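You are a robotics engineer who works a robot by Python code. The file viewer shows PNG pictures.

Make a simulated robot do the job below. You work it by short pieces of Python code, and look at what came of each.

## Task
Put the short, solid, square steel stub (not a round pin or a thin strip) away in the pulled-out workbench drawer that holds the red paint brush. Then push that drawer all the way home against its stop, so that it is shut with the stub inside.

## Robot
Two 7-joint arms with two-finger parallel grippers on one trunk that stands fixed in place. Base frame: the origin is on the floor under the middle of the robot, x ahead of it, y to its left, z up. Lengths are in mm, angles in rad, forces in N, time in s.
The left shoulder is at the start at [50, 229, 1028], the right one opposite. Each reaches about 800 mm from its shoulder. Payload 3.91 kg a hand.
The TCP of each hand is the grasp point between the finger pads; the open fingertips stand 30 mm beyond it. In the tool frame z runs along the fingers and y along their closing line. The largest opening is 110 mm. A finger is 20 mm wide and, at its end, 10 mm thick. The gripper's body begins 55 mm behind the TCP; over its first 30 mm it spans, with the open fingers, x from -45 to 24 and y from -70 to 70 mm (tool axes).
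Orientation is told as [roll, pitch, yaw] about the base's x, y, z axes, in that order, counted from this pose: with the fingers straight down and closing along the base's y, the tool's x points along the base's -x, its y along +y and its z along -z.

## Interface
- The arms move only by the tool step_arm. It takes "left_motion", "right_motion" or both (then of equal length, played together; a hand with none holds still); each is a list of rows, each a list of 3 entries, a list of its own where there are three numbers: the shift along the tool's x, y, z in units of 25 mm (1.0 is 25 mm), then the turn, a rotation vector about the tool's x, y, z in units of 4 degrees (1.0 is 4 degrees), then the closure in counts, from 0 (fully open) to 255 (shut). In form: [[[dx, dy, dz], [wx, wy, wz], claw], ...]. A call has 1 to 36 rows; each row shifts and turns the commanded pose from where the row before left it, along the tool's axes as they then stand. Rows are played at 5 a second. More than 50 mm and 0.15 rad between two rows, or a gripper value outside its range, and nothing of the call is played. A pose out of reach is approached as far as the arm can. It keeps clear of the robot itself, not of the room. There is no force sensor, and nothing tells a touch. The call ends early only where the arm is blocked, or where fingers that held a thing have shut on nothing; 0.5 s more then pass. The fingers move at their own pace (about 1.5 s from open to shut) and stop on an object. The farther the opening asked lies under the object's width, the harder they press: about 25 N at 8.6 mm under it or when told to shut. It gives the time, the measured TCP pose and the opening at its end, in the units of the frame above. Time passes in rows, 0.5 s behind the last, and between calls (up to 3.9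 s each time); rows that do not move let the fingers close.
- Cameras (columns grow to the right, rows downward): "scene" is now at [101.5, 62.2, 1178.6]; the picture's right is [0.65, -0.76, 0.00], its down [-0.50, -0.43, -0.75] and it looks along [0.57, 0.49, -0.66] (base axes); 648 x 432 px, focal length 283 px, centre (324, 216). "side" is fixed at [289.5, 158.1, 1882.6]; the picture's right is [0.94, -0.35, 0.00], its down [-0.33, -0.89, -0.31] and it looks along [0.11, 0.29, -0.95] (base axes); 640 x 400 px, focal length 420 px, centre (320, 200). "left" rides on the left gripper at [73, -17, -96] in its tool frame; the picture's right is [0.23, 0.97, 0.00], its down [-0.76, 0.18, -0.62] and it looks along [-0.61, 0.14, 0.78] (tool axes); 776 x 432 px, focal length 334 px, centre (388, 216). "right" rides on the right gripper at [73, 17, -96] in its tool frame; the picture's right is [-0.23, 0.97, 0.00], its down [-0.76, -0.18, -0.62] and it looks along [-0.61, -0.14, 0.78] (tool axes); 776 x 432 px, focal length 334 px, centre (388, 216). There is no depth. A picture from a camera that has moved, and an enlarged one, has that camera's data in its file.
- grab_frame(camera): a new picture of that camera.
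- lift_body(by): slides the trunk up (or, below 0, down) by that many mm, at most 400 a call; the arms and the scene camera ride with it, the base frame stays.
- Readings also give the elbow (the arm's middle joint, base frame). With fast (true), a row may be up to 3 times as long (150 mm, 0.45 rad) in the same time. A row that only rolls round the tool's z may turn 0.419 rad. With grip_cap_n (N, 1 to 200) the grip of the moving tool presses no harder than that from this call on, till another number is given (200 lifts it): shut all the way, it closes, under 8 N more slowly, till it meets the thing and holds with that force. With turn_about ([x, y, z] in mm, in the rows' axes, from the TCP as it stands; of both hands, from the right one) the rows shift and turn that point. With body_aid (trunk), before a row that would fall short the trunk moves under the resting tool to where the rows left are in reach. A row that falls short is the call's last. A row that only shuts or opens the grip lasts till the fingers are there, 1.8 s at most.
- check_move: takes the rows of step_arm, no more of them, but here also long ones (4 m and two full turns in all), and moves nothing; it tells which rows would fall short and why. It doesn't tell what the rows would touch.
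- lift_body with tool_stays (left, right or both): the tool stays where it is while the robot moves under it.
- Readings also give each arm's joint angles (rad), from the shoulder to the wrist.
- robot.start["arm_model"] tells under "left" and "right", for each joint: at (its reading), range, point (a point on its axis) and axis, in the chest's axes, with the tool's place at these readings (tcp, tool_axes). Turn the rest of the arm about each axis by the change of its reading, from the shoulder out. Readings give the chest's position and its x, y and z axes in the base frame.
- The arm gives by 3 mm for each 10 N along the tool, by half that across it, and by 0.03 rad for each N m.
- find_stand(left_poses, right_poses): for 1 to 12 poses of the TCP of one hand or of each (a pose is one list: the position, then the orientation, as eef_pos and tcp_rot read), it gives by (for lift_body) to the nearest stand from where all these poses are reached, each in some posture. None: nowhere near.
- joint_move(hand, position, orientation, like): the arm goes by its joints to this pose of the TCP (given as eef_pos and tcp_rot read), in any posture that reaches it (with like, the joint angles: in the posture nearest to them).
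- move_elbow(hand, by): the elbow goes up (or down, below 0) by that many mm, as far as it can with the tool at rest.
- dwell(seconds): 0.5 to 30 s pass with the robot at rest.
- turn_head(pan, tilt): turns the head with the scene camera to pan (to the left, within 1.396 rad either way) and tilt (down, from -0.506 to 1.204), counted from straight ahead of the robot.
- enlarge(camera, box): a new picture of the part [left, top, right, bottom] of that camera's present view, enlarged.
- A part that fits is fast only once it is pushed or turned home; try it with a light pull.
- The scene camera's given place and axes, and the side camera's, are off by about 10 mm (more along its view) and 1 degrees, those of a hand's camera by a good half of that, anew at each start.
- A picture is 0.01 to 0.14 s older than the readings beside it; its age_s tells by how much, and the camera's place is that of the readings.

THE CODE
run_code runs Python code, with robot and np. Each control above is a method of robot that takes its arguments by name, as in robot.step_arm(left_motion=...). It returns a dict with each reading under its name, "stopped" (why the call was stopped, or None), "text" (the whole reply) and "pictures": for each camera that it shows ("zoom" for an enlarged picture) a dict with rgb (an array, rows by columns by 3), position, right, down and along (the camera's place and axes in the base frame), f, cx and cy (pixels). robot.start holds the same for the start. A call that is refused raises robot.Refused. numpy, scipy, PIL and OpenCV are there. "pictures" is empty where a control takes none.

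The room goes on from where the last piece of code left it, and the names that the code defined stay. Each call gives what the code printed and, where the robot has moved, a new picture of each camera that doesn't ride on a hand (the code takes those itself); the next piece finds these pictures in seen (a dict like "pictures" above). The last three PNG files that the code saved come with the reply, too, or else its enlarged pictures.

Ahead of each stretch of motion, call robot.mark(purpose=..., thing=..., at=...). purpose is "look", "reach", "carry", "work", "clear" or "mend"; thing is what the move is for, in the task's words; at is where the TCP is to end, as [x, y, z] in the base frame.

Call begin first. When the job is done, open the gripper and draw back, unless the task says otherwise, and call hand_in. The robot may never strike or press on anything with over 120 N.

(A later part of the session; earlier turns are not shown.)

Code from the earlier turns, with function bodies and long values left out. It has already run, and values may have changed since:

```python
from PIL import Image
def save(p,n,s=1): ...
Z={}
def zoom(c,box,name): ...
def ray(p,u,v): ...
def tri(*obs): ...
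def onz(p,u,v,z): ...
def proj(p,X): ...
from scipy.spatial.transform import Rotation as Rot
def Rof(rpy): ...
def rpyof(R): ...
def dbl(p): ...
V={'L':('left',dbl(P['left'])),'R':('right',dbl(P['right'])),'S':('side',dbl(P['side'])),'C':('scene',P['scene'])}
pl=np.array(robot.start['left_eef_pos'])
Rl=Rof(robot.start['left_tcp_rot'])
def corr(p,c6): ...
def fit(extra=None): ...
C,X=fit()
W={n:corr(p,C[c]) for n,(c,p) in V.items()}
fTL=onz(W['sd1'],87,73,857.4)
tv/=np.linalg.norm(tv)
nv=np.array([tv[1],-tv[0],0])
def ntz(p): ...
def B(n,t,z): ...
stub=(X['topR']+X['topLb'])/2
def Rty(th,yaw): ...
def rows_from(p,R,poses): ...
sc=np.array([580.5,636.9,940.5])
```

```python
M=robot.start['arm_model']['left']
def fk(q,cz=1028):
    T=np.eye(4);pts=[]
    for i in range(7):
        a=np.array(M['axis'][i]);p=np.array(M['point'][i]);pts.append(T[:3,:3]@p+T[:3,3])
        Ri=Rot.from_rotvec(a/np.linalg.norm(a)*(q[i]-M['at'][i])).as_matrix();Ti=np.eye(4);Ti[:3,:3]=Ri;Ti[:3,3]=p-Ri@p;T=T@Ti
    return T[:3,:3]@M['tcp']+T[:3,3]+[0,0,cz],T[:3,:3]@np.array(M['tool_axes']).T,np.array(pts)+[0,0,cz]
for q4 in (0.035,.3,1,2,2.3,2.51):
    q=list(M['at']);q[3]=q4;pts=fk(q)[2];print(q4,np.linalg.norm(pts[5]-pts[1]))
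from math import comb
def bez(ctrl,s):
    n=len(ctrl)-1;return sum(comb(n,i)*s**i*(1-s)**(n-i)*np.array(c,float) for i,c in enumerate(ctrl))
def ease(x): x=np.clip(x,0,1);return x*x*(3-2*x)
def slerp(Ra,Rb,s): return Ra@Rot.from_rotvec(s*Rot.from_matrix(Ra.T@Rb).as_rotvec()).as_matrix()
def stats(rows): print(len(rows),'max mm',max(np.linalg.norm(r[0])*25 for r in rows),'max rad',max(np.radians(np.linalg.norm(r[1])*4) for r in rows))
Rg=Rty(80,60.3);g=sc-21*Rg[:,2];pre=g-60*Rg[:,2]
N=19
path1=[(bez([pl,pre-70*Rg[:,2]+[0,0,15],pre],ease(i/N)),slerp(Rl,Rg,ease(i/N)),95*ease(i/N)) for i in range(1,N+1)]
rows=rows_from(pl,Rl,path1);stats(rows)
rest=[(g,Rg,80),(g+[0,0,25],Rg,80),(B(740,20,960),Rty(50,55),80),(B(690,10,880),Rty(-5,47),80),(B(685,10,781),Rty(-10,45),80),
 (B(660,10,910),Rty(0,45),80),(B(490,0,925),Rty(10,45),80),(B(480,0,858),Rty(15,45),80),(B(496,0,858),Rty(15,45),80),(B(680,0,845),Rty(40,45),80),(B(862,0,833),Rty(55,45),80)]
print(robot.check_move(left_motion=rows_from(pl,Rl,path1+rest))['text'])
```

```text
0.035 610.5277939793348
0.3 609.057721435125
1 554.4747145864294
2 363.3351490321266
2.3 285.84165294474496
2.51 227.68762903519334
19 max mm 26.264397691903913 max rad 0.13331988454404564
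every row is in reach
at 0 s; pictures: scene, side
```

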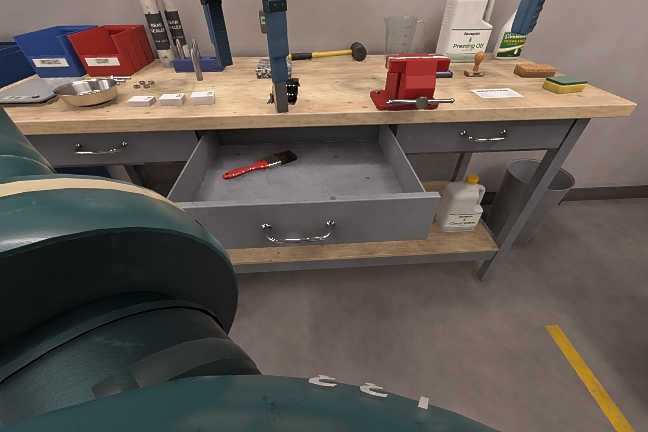

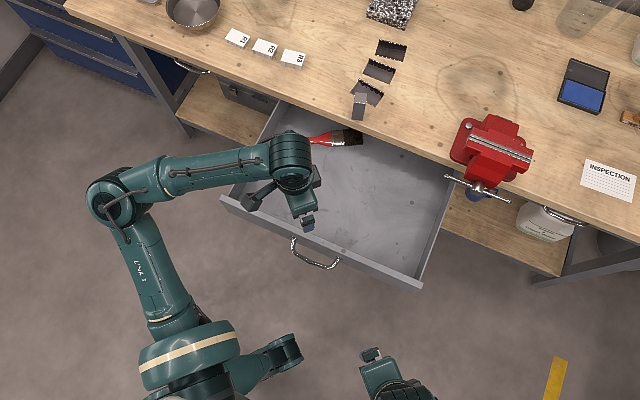

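```python
robot.mark(purpose='reach',thing='square steel stub',at=g.tolist())
r=robot.step_arm(left_motion=rows);print(r['text']);cmd=(pre,Rg)
print(pre,rpyof(Rg))
p=robot.grab_frame(camera='left')['pictures']['left'];L1=p
import cv2
def overlay(p,c,pts,name,s=2):
    q=corr(p,C[c]);im=np.array(Image.fromarray(p['rgb']).resize((p['rgb'].shape[1]*s,p['rgb'].shape[0]*s),Image.LANCZOS))
    for x in pts:
        u,v=proj(q,x)*s;cv2.circle(im,(int(round(u)),int(round(v))),4,(0,255,0),1)
    Image.fromarray(im).save(name)
overlay(p,'left',[X[k] for k in['baseL','baseR','baseLb','topL','topR','topLb','b1','b2']],'l.png')
```

```text
time_s: 4.1
left_eef_pos: [540.7, 567.2, 953.6]
left_tcp_rot: [0.028, -1.398, 1.025]
left_opening: 68.8
left_joint angles: [-0.796, 2.258, 0.272, 1.679, 0.52, -1.311, 2.173]
left_elbow: [208.1, 465.2, 1153.1]
right_eef_pos: [350.5, 40.9, 1182.1]
right_tcp_rot: [0.0, 0.0, 0.001]
right_opening: 110.0
right_joint angles: [2.278, 0.026, -1.34, 1.176, -0.951, 2.011, -1.765]
right_elbow: [282.0, -218.6, 1233.5]
left joints allow a turn about the tool's z of: [5.411, -1.047]
trunk travel left (down, up): [-248.0, 255.0]
chest position: [0.2, 0.0, 1028.0]
chest axes: [[1.0, 0.0, -0.0002], [0.0, 1.0, 0.0], [0.0002, 0.0, 1.0]]
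head pan, tilt: [0.71, 0.724]
[540.97754542 567.60976096 954.56550239] [ 5.55111512e-16 -1.39626340e+00  1.05243354e+00]
at 4 s; pictures: scene, side, l.png
```

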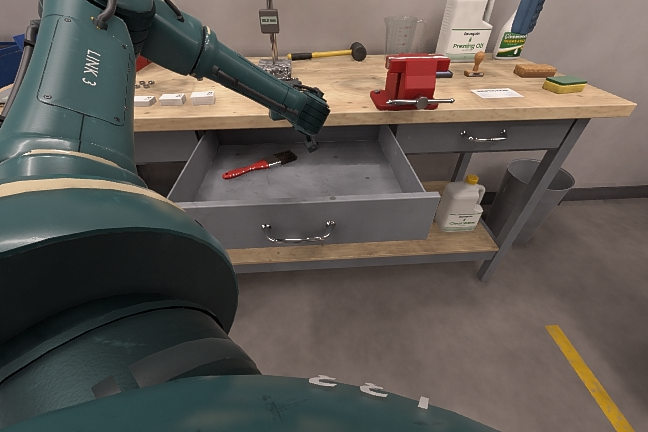

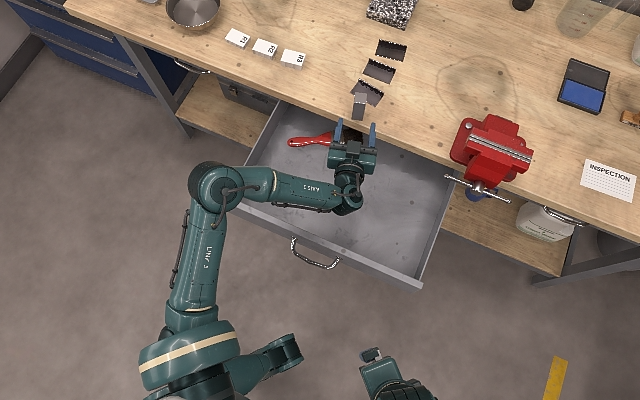

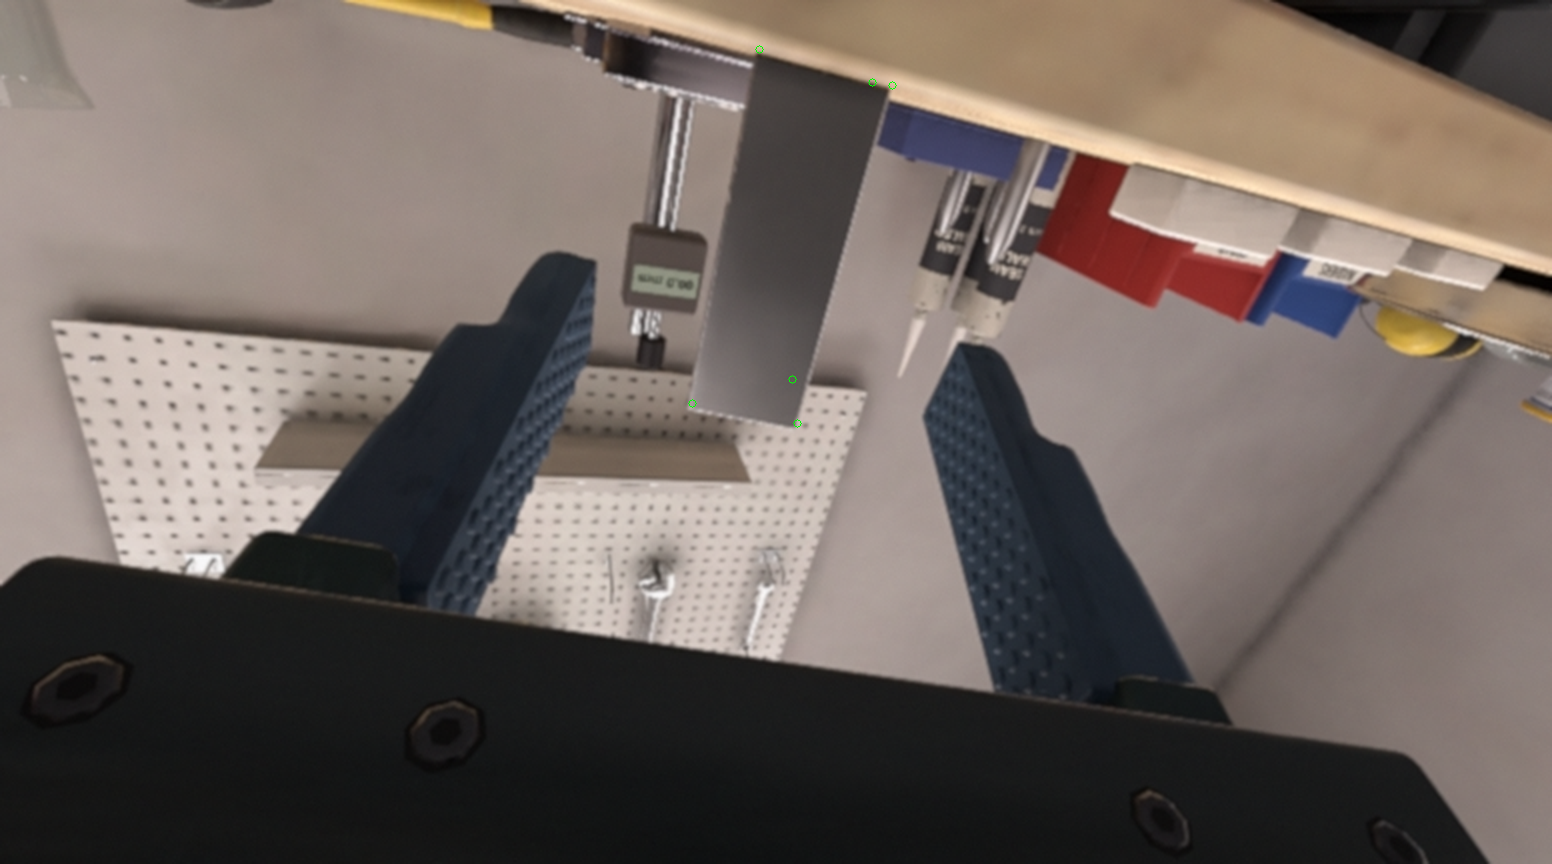

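```python
def go(path,**k):
    global cmd
    rows=rows_from(*cmd,path);stats(rows);r=robot.step_arm(left_motion=rows,**k);cmd=(path[-1][0],path[-1][1])
    p=np.array(r['left_eef_pos']);R=Rof(r['left_tcp_rot'])
    print('stopped',r['stopped'],'t',r['time_s'],'pos',p,'ntz',ntz(p),'err ntz',ntz(p-cmd[0]),'rot err',Rot.from_matrix(cmd[1].T@R).as_rotvec().round(3),'open',r['left_opening'],'elbow',r['left_elbow'],r['left_joint angles'],r['chest position'])
    return r
path=[(pre+(g-pre)*ease(i/6),Rg,95+45*ease(i/6)) for i in range(1,7)]+[(g,Rg,255)]
r=go(path)
p=robot.grab_frame(camera='left')['pictures']['left'];L2=p
overlay(p,'left',[X[k] for k in['baseL','baseR','baseLb','topL','topR','topLb']],'l.png')
zoom('side',[320,70,400,150],'z')
```

```text
7 max mm 14.444444444444507 max rad 0.0
stopped None t 6.4 pos [570.2 617.7 942.9] ntz [840.   33.9 942.9] err ntz [-0.9 -0.8 -1.2] rot err [-0.005 -0.005  0.003] open 30.0 elbow [225.9, 462.7, 1139.7] [-0.92, 2.278, 0.288, 1.429, 0.524, -1.127, 2.159] [-0.1, 0.0, 1027.8]
z {'position': array([ 289.5,  158.1, 1882.6]), 'right': array([ 0.9363, -0.3511,  0.    ]), 'down': array([-0.334 , -0.8906, -0.3087]), 'along': array([ 0.1084,  0.289 , -0.9512]), 'f': 2099.3, 'cx': 120.0, 'cy': 650.0, 'age_s': 0.119} (400, 640, 3)
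at 6 s; pictures: scene, side, l.png, z.png
```

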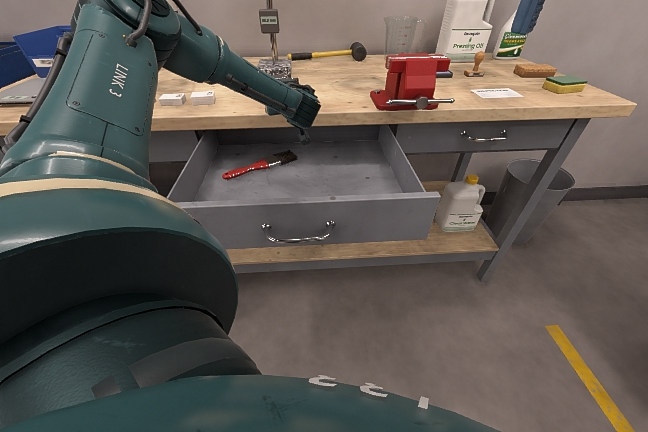

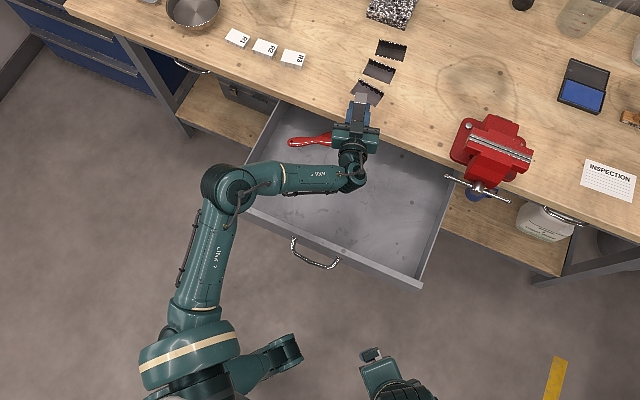

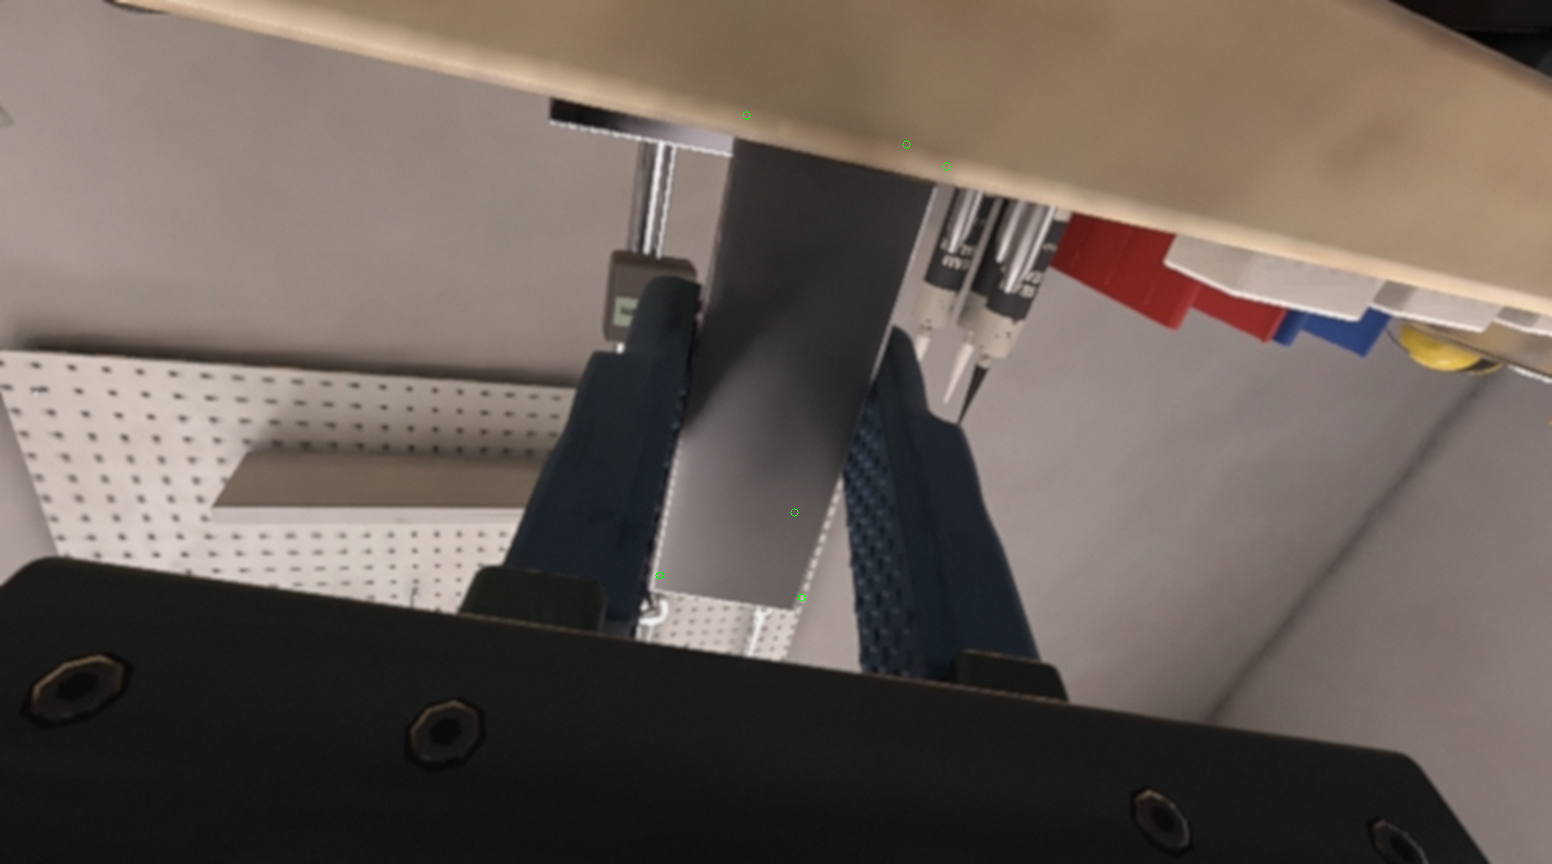

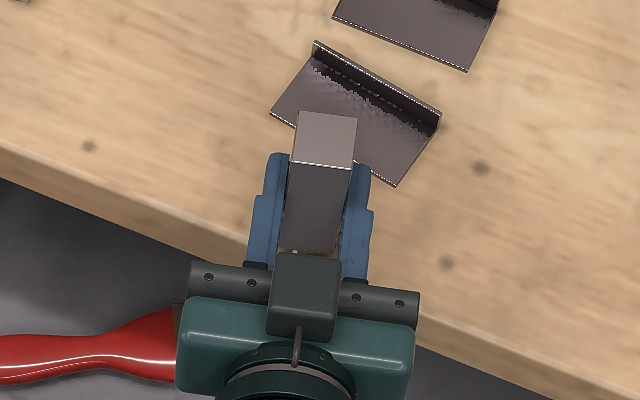

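```python
pg=np.array(r['left_eef_pos']);Rm=Rof(r['left_tcp_rot'])
off=Rg.T@(sc-g);print(off,Rm.T@(sc-pg))
e1=np.array([np.cos(np.radians(60.3)),np.sin(np.radians(60.3)),0]);e2=np.cross([0,0,1],e1)
stubT=np.array([Rg.T@(sc+a*15*e1+b*15*e2+[0,0,c*42.3]-g) for a in(-1,1) for b in(-1,1) for c in(-1,0,1)])
bodyT=np.array([[x,y,z] for x in(-45,24) for y in(-70,70) for z in(-55,-85)]+[[x,y,z] for x in(-60,45) for y in(-45,45) for z in(-85,-120,-160,-200,-230)]+[[x,y,z] for x in(55,105) for y in(-45,10) for z in(-80,-130)])
def dbox(Pn,lo,hi): return np.linalg.norm(np.maximum(0,np.maximum(np.array(lo)-Pn,Pn-np.array(hi))),axis=1).min()
def clear(p,R,T,front=513):
    Pw=p+T@R.T;Pn=np.c_[Pw@nv,Pw@tv,Pw[:,2]]
    return round(dbox(Pn,[839,-900,860],[1500,900,898.2])),round(dbox(Pn,[front,-276,742],[front+15,277,858]))
Rp=Rty(-10,45);cp=B(685,15,759.8)
N=24;path2=[]
for i in range(1,N+1):
    s=ease(i/N);c=bez([sc,sc+[0,0,55],B(720,20,1000),B(685,15,880),cp+[0,0,16]],s);R=slerp(Rg,Rp,ease((i-2)/(N-4)))
    path2.append((c-R@off,R,255))
for q,R,_ in path2: print(ntz(q),clear(q,R,stubT),clear(q,R,bodyT))
rows=rows_from(*cmd,path2+[(cp-Rp@off,Rp,255)]+rest[5:]);stats(rows[:N]);print(robot.check_move(left_motion=rows)['text'])
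```

```text
[ 4.47118968e-14 -3.02061318e-14  2.10000000e+01] [-1.31254052  0.46421354 21.87582554]
[840.8  34.8 945.3] (1, 317) (49, 112)
[840.5  34.7 948.4] (4, 317) (51, 114)
[839.4  34.6 953.3] (9, 316) (56, 119)
[836.8  34.3 959.6] (14, 313) (64, 129)
[832.   33.7 966.6] (19, 308) (75, 143)
[824.6  32.9 973.4] (24, 299) (89, 153)
[814.5  31.6 979.3] (27, 287) (104, 149)
[802.   30.1 983.3] (34, 273) (120, 148)
[787.6  28.2 984.7] (47, 256) (135, 150)
[772.1  26.2 982.9] (64, 237) (149, 152)
[756.4  24.2 977.4] (77, 218) (161, 146)
[741.3  22.2 968.3] (84, 197) (160, 142)
[727.6  20.4 955.7] (78, 178) (152, 138)
[715.8  18.8 939.9] (77, 160) (142, 133)
[706.4  17.6 921.8] (82, 144) (130, 126)
[699.2  16.6 902.1] (91, 131) (119, 119)
[694.3  15.9 881.9] (98, 123) (109, 111)
[691.3  15.4 862.2] (107, 119) (98, 104)
[689.7  15.2 843.9] (112, 116) (86, 97)
[689.   15.1 827.8] (117, 115) (79, 92)
[688.8  15.  814.6] (122, 115) (76, 88)
[688.7  15.  804.7] (127, 115) (72, 84)
[688.7  15.  798.6] (130, 115) (71, 80)
[688.6  15.  796.5] (131, 115) (71, 79)
24 max mm 20.92035385864242 max rad 0.11874176125681789
every row is in reach
at 6 s; pictures: scene, side
```

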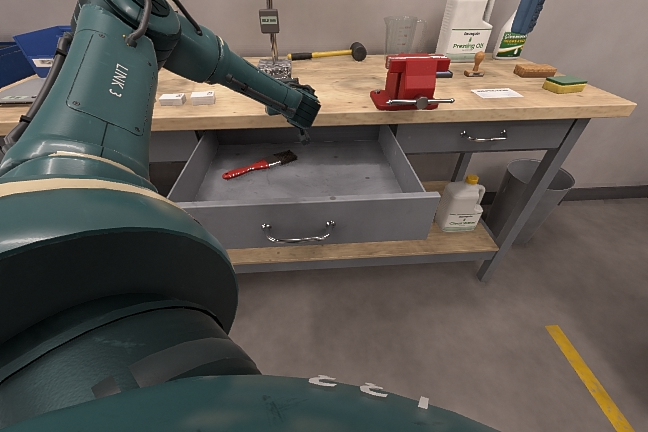

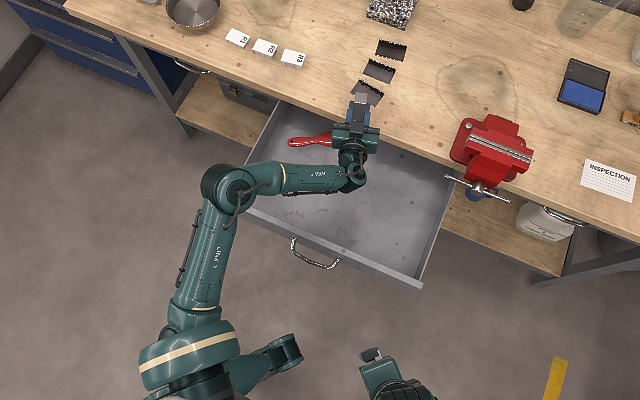

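```python
robot.mark(purpose='carry',thing='square steel stub',at=(cp-Rp@off).tolist())
r=go(path2)
p=robot.grab_frame(camera='left')['pictures']['left'];L3=p
pm=np.array(r['left_eef_pos']);Rn=Rof(r['left_tcp_rot'])
overlay(p,'left',[pm+Rn@Rm.T@(X[k]-pg) for k in['baseL','baseR','topL','topR']]+[X[k] for k in['spotA','spotB','spotC','hole','spotF']],'l.png')
zoom('scene',[240,120,400,220],'z')
```

```text
24 max mm 20.92035385864242 max rad 0.11874176125681789
stopped None t 11.7 pos [476.8 497.1 796.1] ntz [688.6  14.6 796.1] err ntz [-0.  -0.4 -0.4] rot err [-0.005 -0.002 -0.004] open 30.0 elbow [227.1, 474.4, 1097.6] [-1.093, 2.194, 0.513, 1.131, 2.257, -1.278, 0.651] [0.3, 0.3, 1028.0]
z {'position': array([ 101.9,   62.6, 1178.6]), 'right': array([ 0.6522, -0.758 ,  0.    ]), 'down': array([-0.5025, -0.4323, -0.7487]), 'along': array([ 0.5676,  0.4883, -0.6629]), 'f': 1144.5, 'cx': 340.2, 'cy': 402.3, 'age_s': 0.131} (432, 648, 3)
at 12 s; pictures: scene, side, l.png, z.png
```

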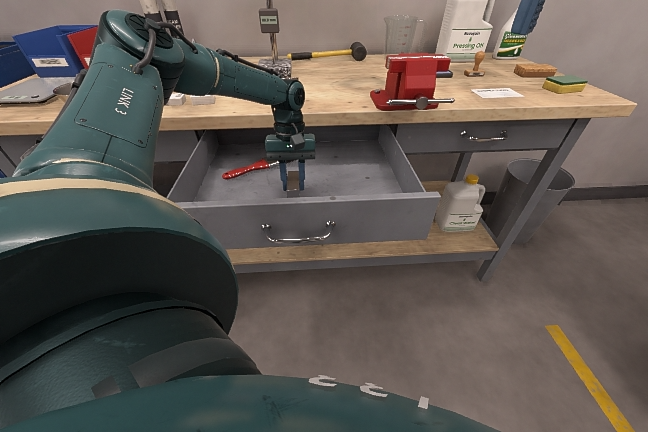

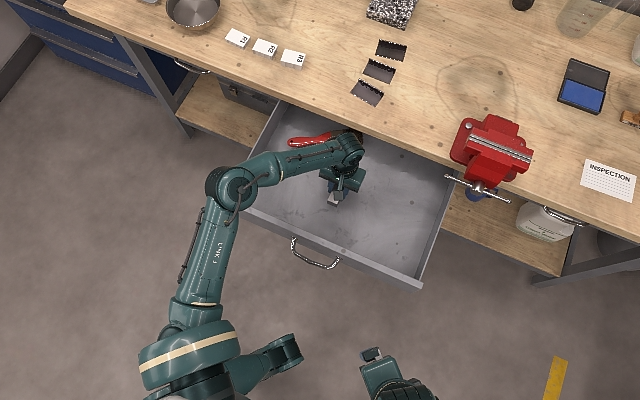

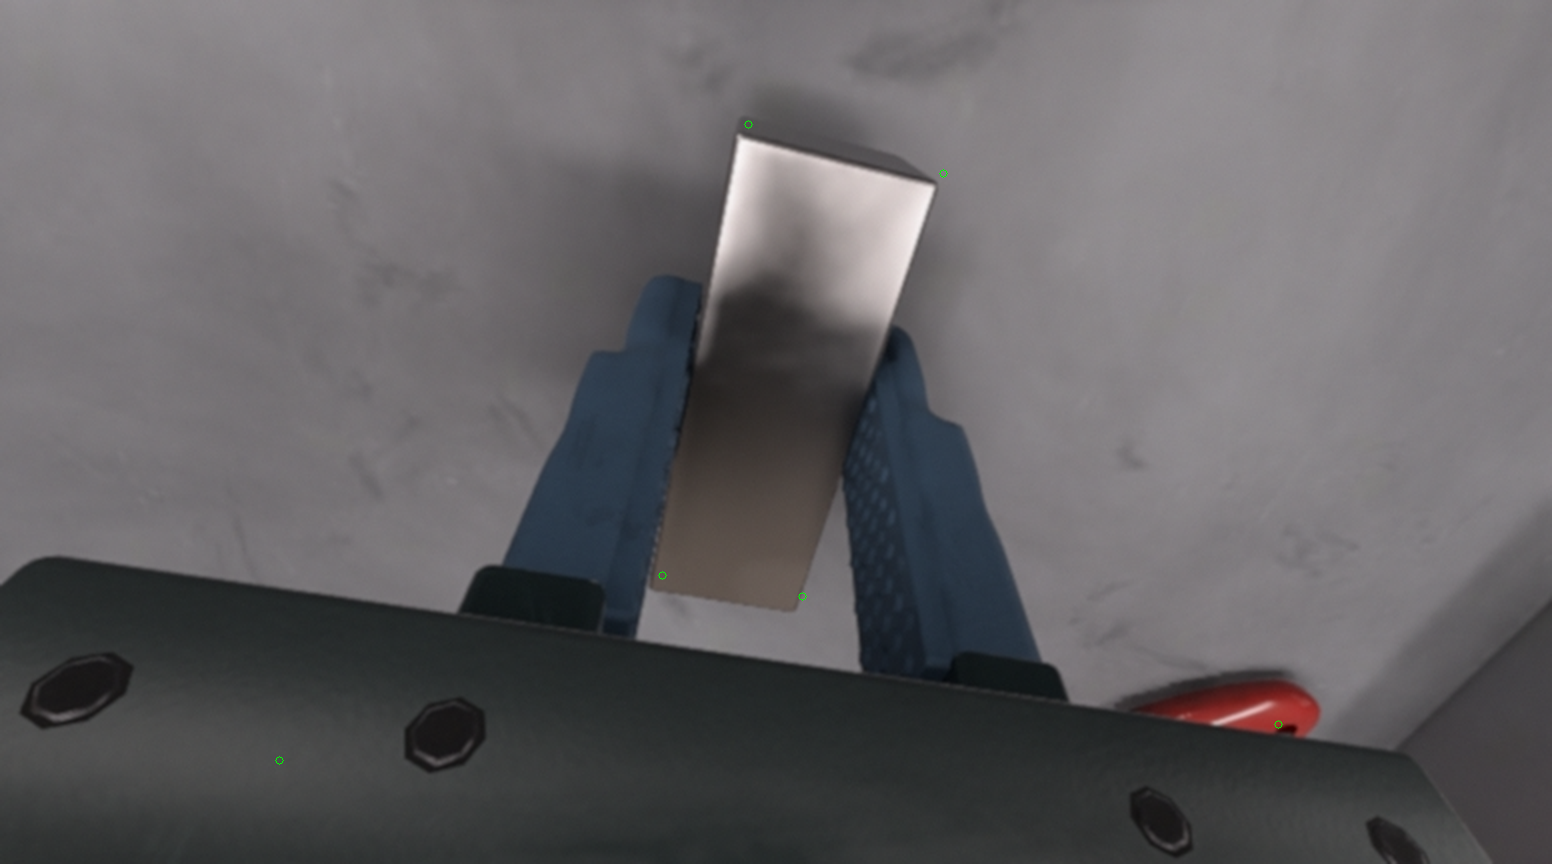

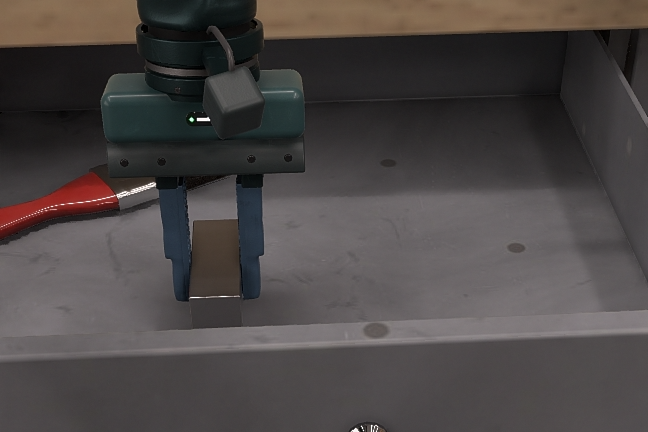

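```python
W3=dbl(corr(L3,C['left']))
for a,b in[((990,233),(1130,457)),((1154,269),(1287,730)),((1095,203),(1312,548))]:
    x,e=tri((W['L'],*a),(W3,*b));print(ntz(x),e)
for z in(788,790,792): 
    q=[onz(W3,u,v,z) for u,v in[(738,135),(936,184),(795,611),(653,589)]];print(z,[round(float(np.linalg.norm(q[i]-q[(i+1)%4])),1) for i in range(4)])
```

```text
[701.4 115.1 745.4] [0.6, 0.6]
[775.8 201.3 760.5] [0.4, 0.4]
[717.7 182.1 745.7] [0.9, 0.9]
788 [30.2, 87.6, 30.1, 87.3]
790 [29.6, 85.8, 29.4, 85.7]
792 [29.0, 84.3, 28.8, 84.1]
at 12 s; pictures: none, as the robot has not moved
```

```python
p0=cmd[0]
r=go([(p0+np.array([0,0,-17.0])*ease(i/5),Rp,255) for i in range(1,6)])
p=robot.grab_frame(camera='left')['pictures']['left'];save(p,'l.png',2)
```

```text
5 max mm 5.031999999999925 max rad 1.181440968898143e-16
stopped None t 13.1 pos [475.8 497.3 781.5] ntz [688.1  15.5 781.5] err ntz [-0.6  0.5  2. ] rot err [ 0.    -0.003 -0.002] open 30.0 elbow [230.4, 475.5, 1092.2] [-1.133, 2.197, 0.52, 1.122, 2.262, -1.244, 0.642] [0.2, 0.2, 1028.1]
at 13 s; pictures: scene, side, l.png
```

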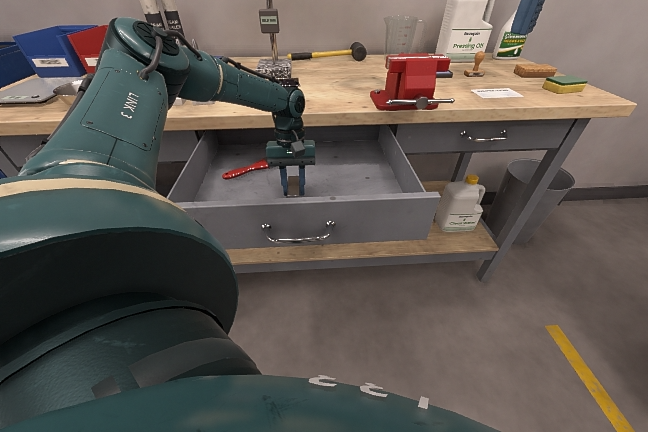

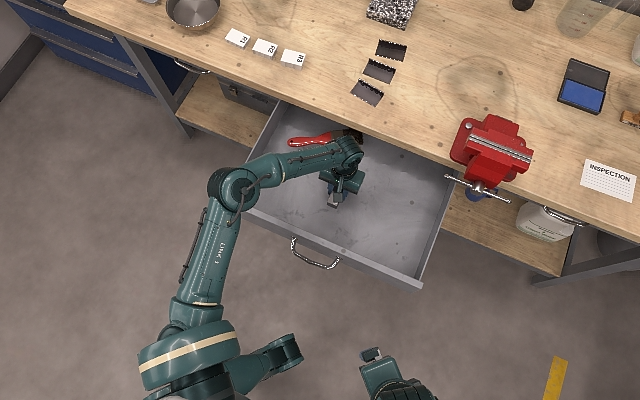

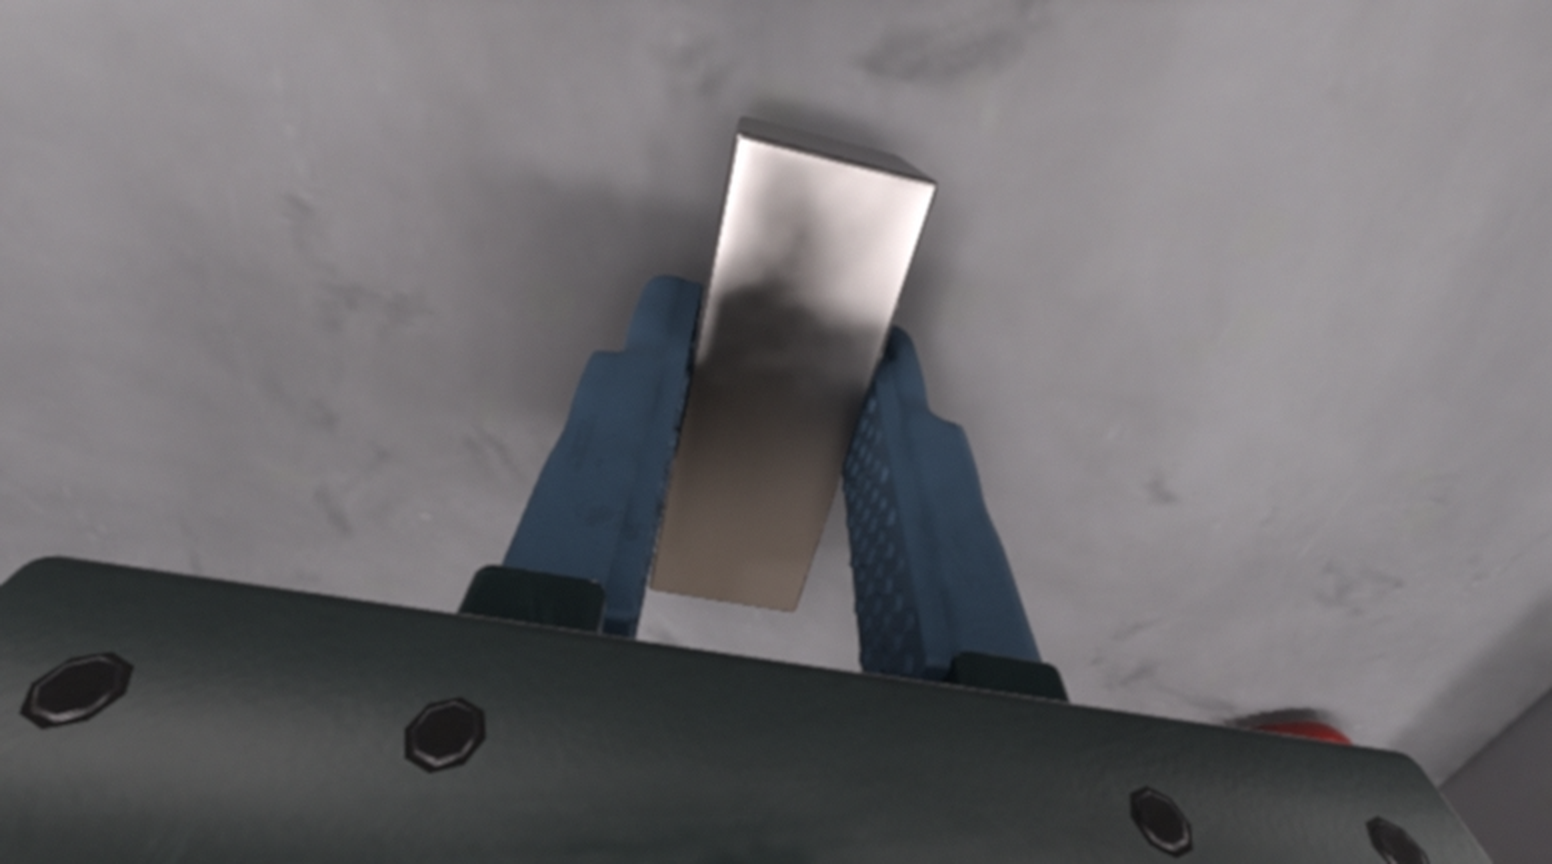

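```python
K=np.array([-10,0,30.]);zc=831
fingT=np.array([[x,y,z] for x in(-10,10) for y in(-38,38) for z in(30,20,10)]+[[x,y,z] for x in(-12,12) for y in(-42,42) for z in range(0,-56,-5)])
K0=cmd[0]+cmd[1]@K;Rs=Rty(15,45);N=22
path3=[]
for i in range(1,N+1):
    s=ease(i/N);k=bez([K0,B(705,15,900),B(600,8,920),B(470,0,950),B(480,0,880),B(498,0,zc)],s);R=slerp(Rp,Rs,ease((i-3)/(N-4)))
    path3.append((k-R@K,R,128))
for q,R,_ in path3: print(ntz(q+R@K),clear(q,R,fingT),clear(q,R,bodyT))
def pushpose(n):
    th=15+60*ease((n-505)/(810-505));R=Rty(th,45);return (B(n,0,zc)-R@K,R,128)
N=30;path4=[pushpose(498+(868-498)*(0.5*ease(i/N)+0.5*i/N)) for i in range(1,N+1)]
for q,R,_ in path4[::3]+[pushpose(868),pushpose(890)]: 
    k=ntz(q+R@K);print(k,clear(q,R,fingT,k[0]),clear(q,R,bodyT,k[0]),np.linalg.norm(q-190*R[:,2]-[50,229,1028]).round())
stats(rows_from(*cmd,path3));stats(rows_from(*path3[-1][:2],path4))
print(robot.check_move(left_motion=rows_from(*cmd,path3[1::2]+path4[1::2]+[pushpose(895)]))['text'])
```

```text
[693.6  15.  752.7] (131, 146) (70, 75)
[694.   15.  765.2] (129, 146) (70, 80)
[693.4  14.8 783.5] (129, 146) (74, 89)
[690.2  14.5 805.2] (132, 142) (81, 101)
[683.   13.9 828.1] (141, 135) (95, 113)
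[671.   13.  850.2] (157, 123) (118, 126)
[653.9  11.8 870. ] (178, 107) (146, 137)
[632.5  10.4 886.7] (203, 90) (176, 140)
[607.8   8.7 899.4] (229, 73) (208, 138)
[581.9   7.  907.9] (257, 61) (238, 138)
[556.8   5.3 911.9] (283, 54) (266, 139)
[534.3   3.8 911.4] (305, 53) (291, 138)
[516.1   2.5 906.9] (323, 49) (310, 136)
[502.8   1.5 899. ] (336, 42) (323, 129)
[4.946e+02 8.000e-01 8.885e+02] (344, 36) (331, 120)
[4.907e+02 4.000e-01 8.766e+02] (348, 29) (335, 108)
[4.901e+02 2.000e-01 8.644e+02] (349, 24) (336, 97)
[491.6   0.  853.2] (347, 21) (334, 86)
[493.8   0.  843.8] (346, 19) (332, 77)
[496.    0.  836.8] (344, 17) (330, 70)
[497.5   0.  832.5] (343, 16) (328, 66)
[498.  -0. 831.] (342, 15) (327, 64)
[504.8  -0.  831. ] (335, 0) (321, 64) 273.0
[531.7   0.  831. ] (309, 0) (297, 64) 292.0
[566.7   0.  831. ] (274, 0) (272, 65) 307.0
[607.6  -0.  831. ] (233, 0) (246, 65) 316.0
[652.3  -0.  831. ] (189, 0) (221, 67) 325.0
[698.4   0.  831. ] (144, 0) (193, 71) 347.0
[743.8  -0.  831. ] (100, 0) (161, 75) 382.0
[786.2   0.  831. ] (60, 0) (125, 78) 422.0
[823.5  -0.  831. ] (33, 0) (89, 79) 456.0
[853.3  -0.  831. ] (24, 0) (59, 78) 483.0
[868.   0. 831.] (19, 0) (44, 78) 496.0
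[890.   0. 831.] (13, 0) (22, 78) 516.0
22 max mm 28.515837260372486 max rad 0.03621139223102094
30 max mm 14.986304633796454 max rad 0.07881763269880024
left hand would fall short: row 27 (row 27: joint 1 at its end (1 is at the shoulder); short by 12.0 mm and 0.0 rad; another posture of the arm reaches the last pose; with body_aid the robot looks for a place from which the rows are in reach)
at 13 s; pictures: scene, side
```

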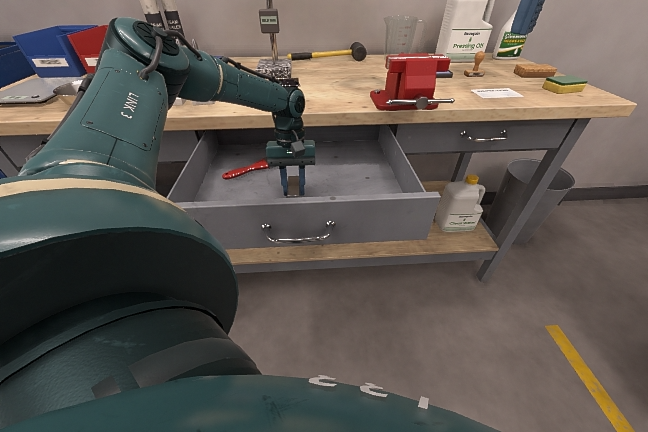

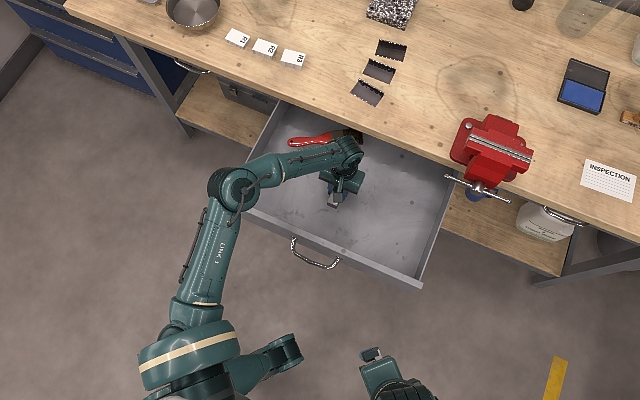

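```python
DZ=65;N=18
path3=[]
for i in range(1,N+1):
    s=ease(i/N);k=bez([K0,B(705,15,880),B(620,8,915),B(496,0,zc+DZ)],s);R=slerp(Rp,Rs,ease((i-3)/(N-3)))
    path3.append((k-R@K,R,128))
for q,R,_ in path3: print(ntz(q+R@K),clear(q,R,fingT),clear(q,R,bodyT))
up=lambda P_:[(q+[0,0,DZ],R,c) for q,R,c in P_]
stats(rows_from(*cmd,path3))
print(robot.check_move(left_motion=rows_from(*cmd,path3+up(path4[1::2]+[pushpose(895),pushpose(920)])))['text'])
```

```text
[693.6  15.  751.7] (131, 146) (70, 75)
[694.2  15.  761.4] (129, 146) (70, 79)
[694.3  14.9 775.9] (128, 147) (71, 86)
[693.2  14.7 793.6] (130, 145) (77, 95)
[690.   14.3 812.7] (134, 142) (85, 104)
[683.9  13.7 831.9] (143, 136) (100, 113)
[674.5  12.9 849.9] (157, 127) (120, 121)
[661.7  11.8 865.7] (173, 114) (144, 127)
[645.5  10.5 878.7] (191, 100) (169, 133)
[626.6   9.1 888.5] (212, 84) (195, 131)
[605.6   7.5 895.2] (233, 68) (221, 126)
[583.6   5.9 899.1] (255, 53) (246, 123)
[561.6   4.4 900.7] (277, 42) (271, 122)
[541.    3.  900.5] (298, 39) (294, 122)
[522.9   1.8 899.3] (316, 38) (314, 124)
[5.086e+02 8.000e-01 8.978e+02] (330, 40) (329, 128)
[4.993e+02 2.000e-01 8.965e+02] (340, 41) (339, 130)
[496.   0. 896.] (343, 42) (343, 129)
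18 max mm 23.57822533468675 max rad 0.04356858947571029
every row is in reach
at 13 s; pictures: scene, side
```

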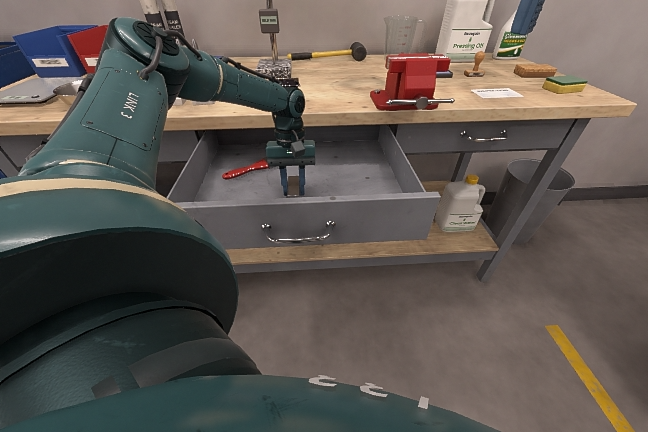

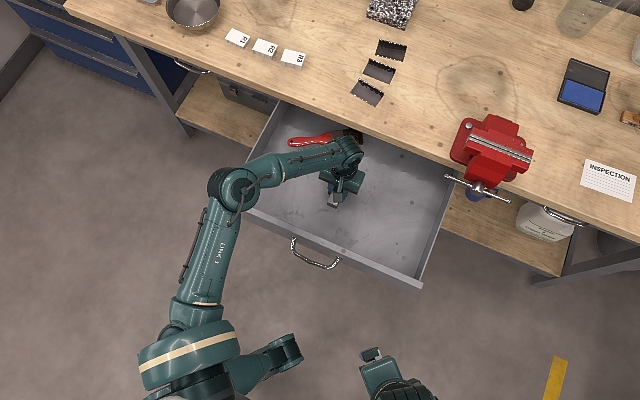

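```python
robot.mark(purpose='clear',thing='square steel stub',at=path3[-1][0].tolist())
r=go([(cmd[0],cmd[1],128)]+path3)
p=robot.grab_frame(camera='left')['pictures']['left']
overlay(p,'left',[X[k] for k in['spotF','hR','hL']]+[B(513,t,857.4) for t in(-40,0,40)]+[B(471,0,799)],'l.png')
```

```text
19 max mm 23.57822533468675 max rad 0.04356858947571029
stopped None t 17.6 pos [336.4 336.4 923.4] ntz [4.757e+02 2.000e-01 9.234e+02] err ntz [-2.8  0.2  1. ] rot err [-0.    -0.001 -0.004] open 54.9 elbow [87.5, 502.9, 1170.1] [-0.124, 2.047, 0.258, 2.346, 1.724, -1.34, 1.669] [0.0, 0.0, 1028.2]
at 18 s; pictures: scene, side, l.png
```

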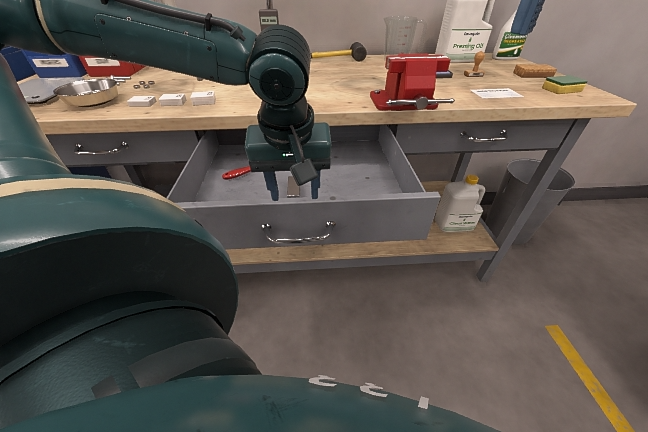

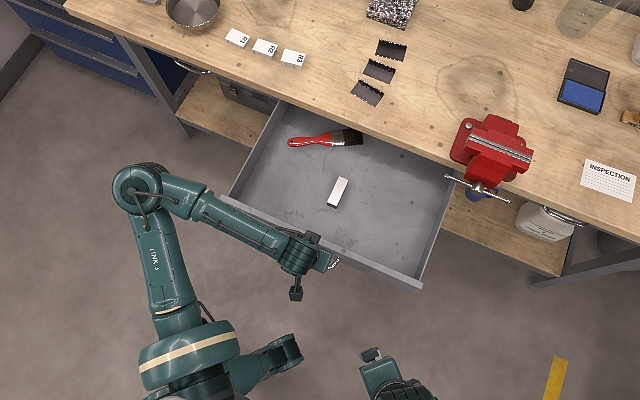

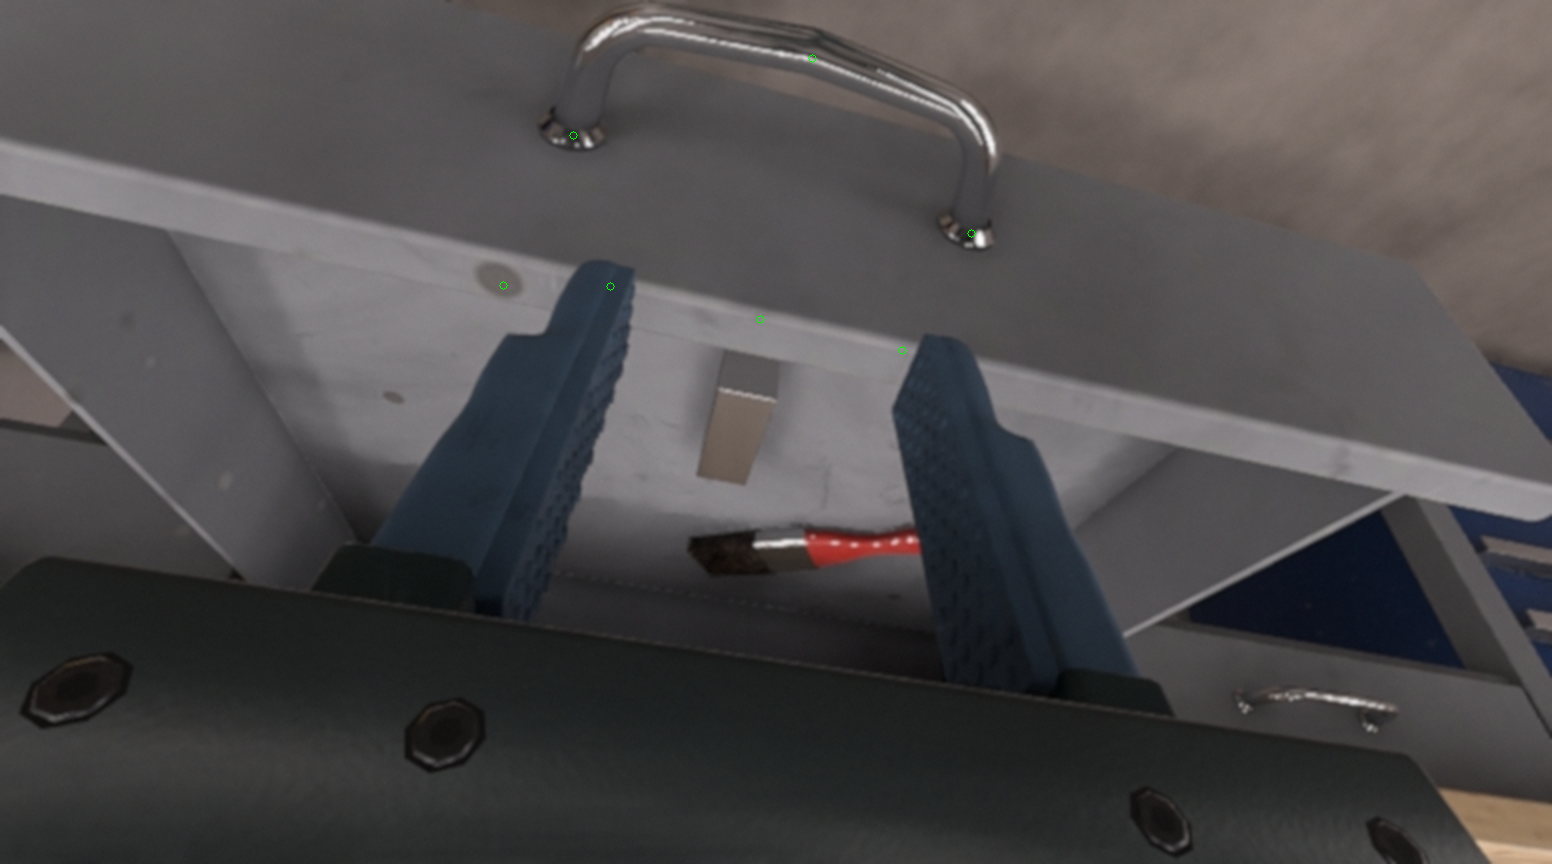

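```python
L4=p
robot.mark(purpose='reach',thing='pulled-out workbench drawer',at=(cmd[0]-[0,0,DZ]).tolist())
r=robot.lift_body(by=-DZ);print(r['text']);cmd=(cmd[0]-[0,0,DZ],cmd[1])
def Know(r): return ntz(np.array(r['left_eef_pos'])+Rof(r['left_tcp_rot'])@K)
print(Know(r),ntz(cmd[0]+cmd[1]@K))
p=robot.grab_frame(camera='left')['pictures']['left'];L5=p
overlay(p,'left',[X[k] for k in['spotF','hR','hL']]+[B(513,t,857.4) for t in(-40,0,40)]+[B(471,0,799)],'l.png')
N=30;path4=[pushpose(496+(862-496)*(0.6*ease(i/N)+0.4*i/N)) for i in range(1,N+1)]
print(robot.check_move(left_motion=rows_from(*cmd,path4+[pushpose(895),pushpose(920)]))['text'])
```

```text
time_s: 19.0
left_eef_pos: [337.3, 336.6, 858.0]
left_tcp_rot: [-0.001, -0.262, 0.79]
left_opening: 54.9
left_joint angles: [-0.127, 2.047, 0.26, 2.342, 1.724, -1.34, 1.667]
left_elbow: [87.3, 502.4, 1107.7]
right_eef_pos: [349.8, 41.3, 1116.7]
right_tcp_rot: [0.002, 0.0, 0.002]
right_opening: 110.0
right_joint angles: [2.278, 0.026, -1.34, 1.178, -0.949, 2.009, -1.765]
right_elbow: [278.7, -219.1, 1166.9]
trunk travel left (down, up): [-183.0, 320.0]
chest position: [0.4, -0.4, 963.1]
chest axes: [[1.0, 0.0, 0.0001], [0.0, 1.0, 0.0001], [-0.0001, -0.0001, 1.0]]
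head pan, tilt: [0.71, 0.724]
[ 4.939e+02 -2.000e-01  8.316e+02] [496.   0. 831.]
every row is in reach
at 19 s; pictures: scene, side, l.png
```

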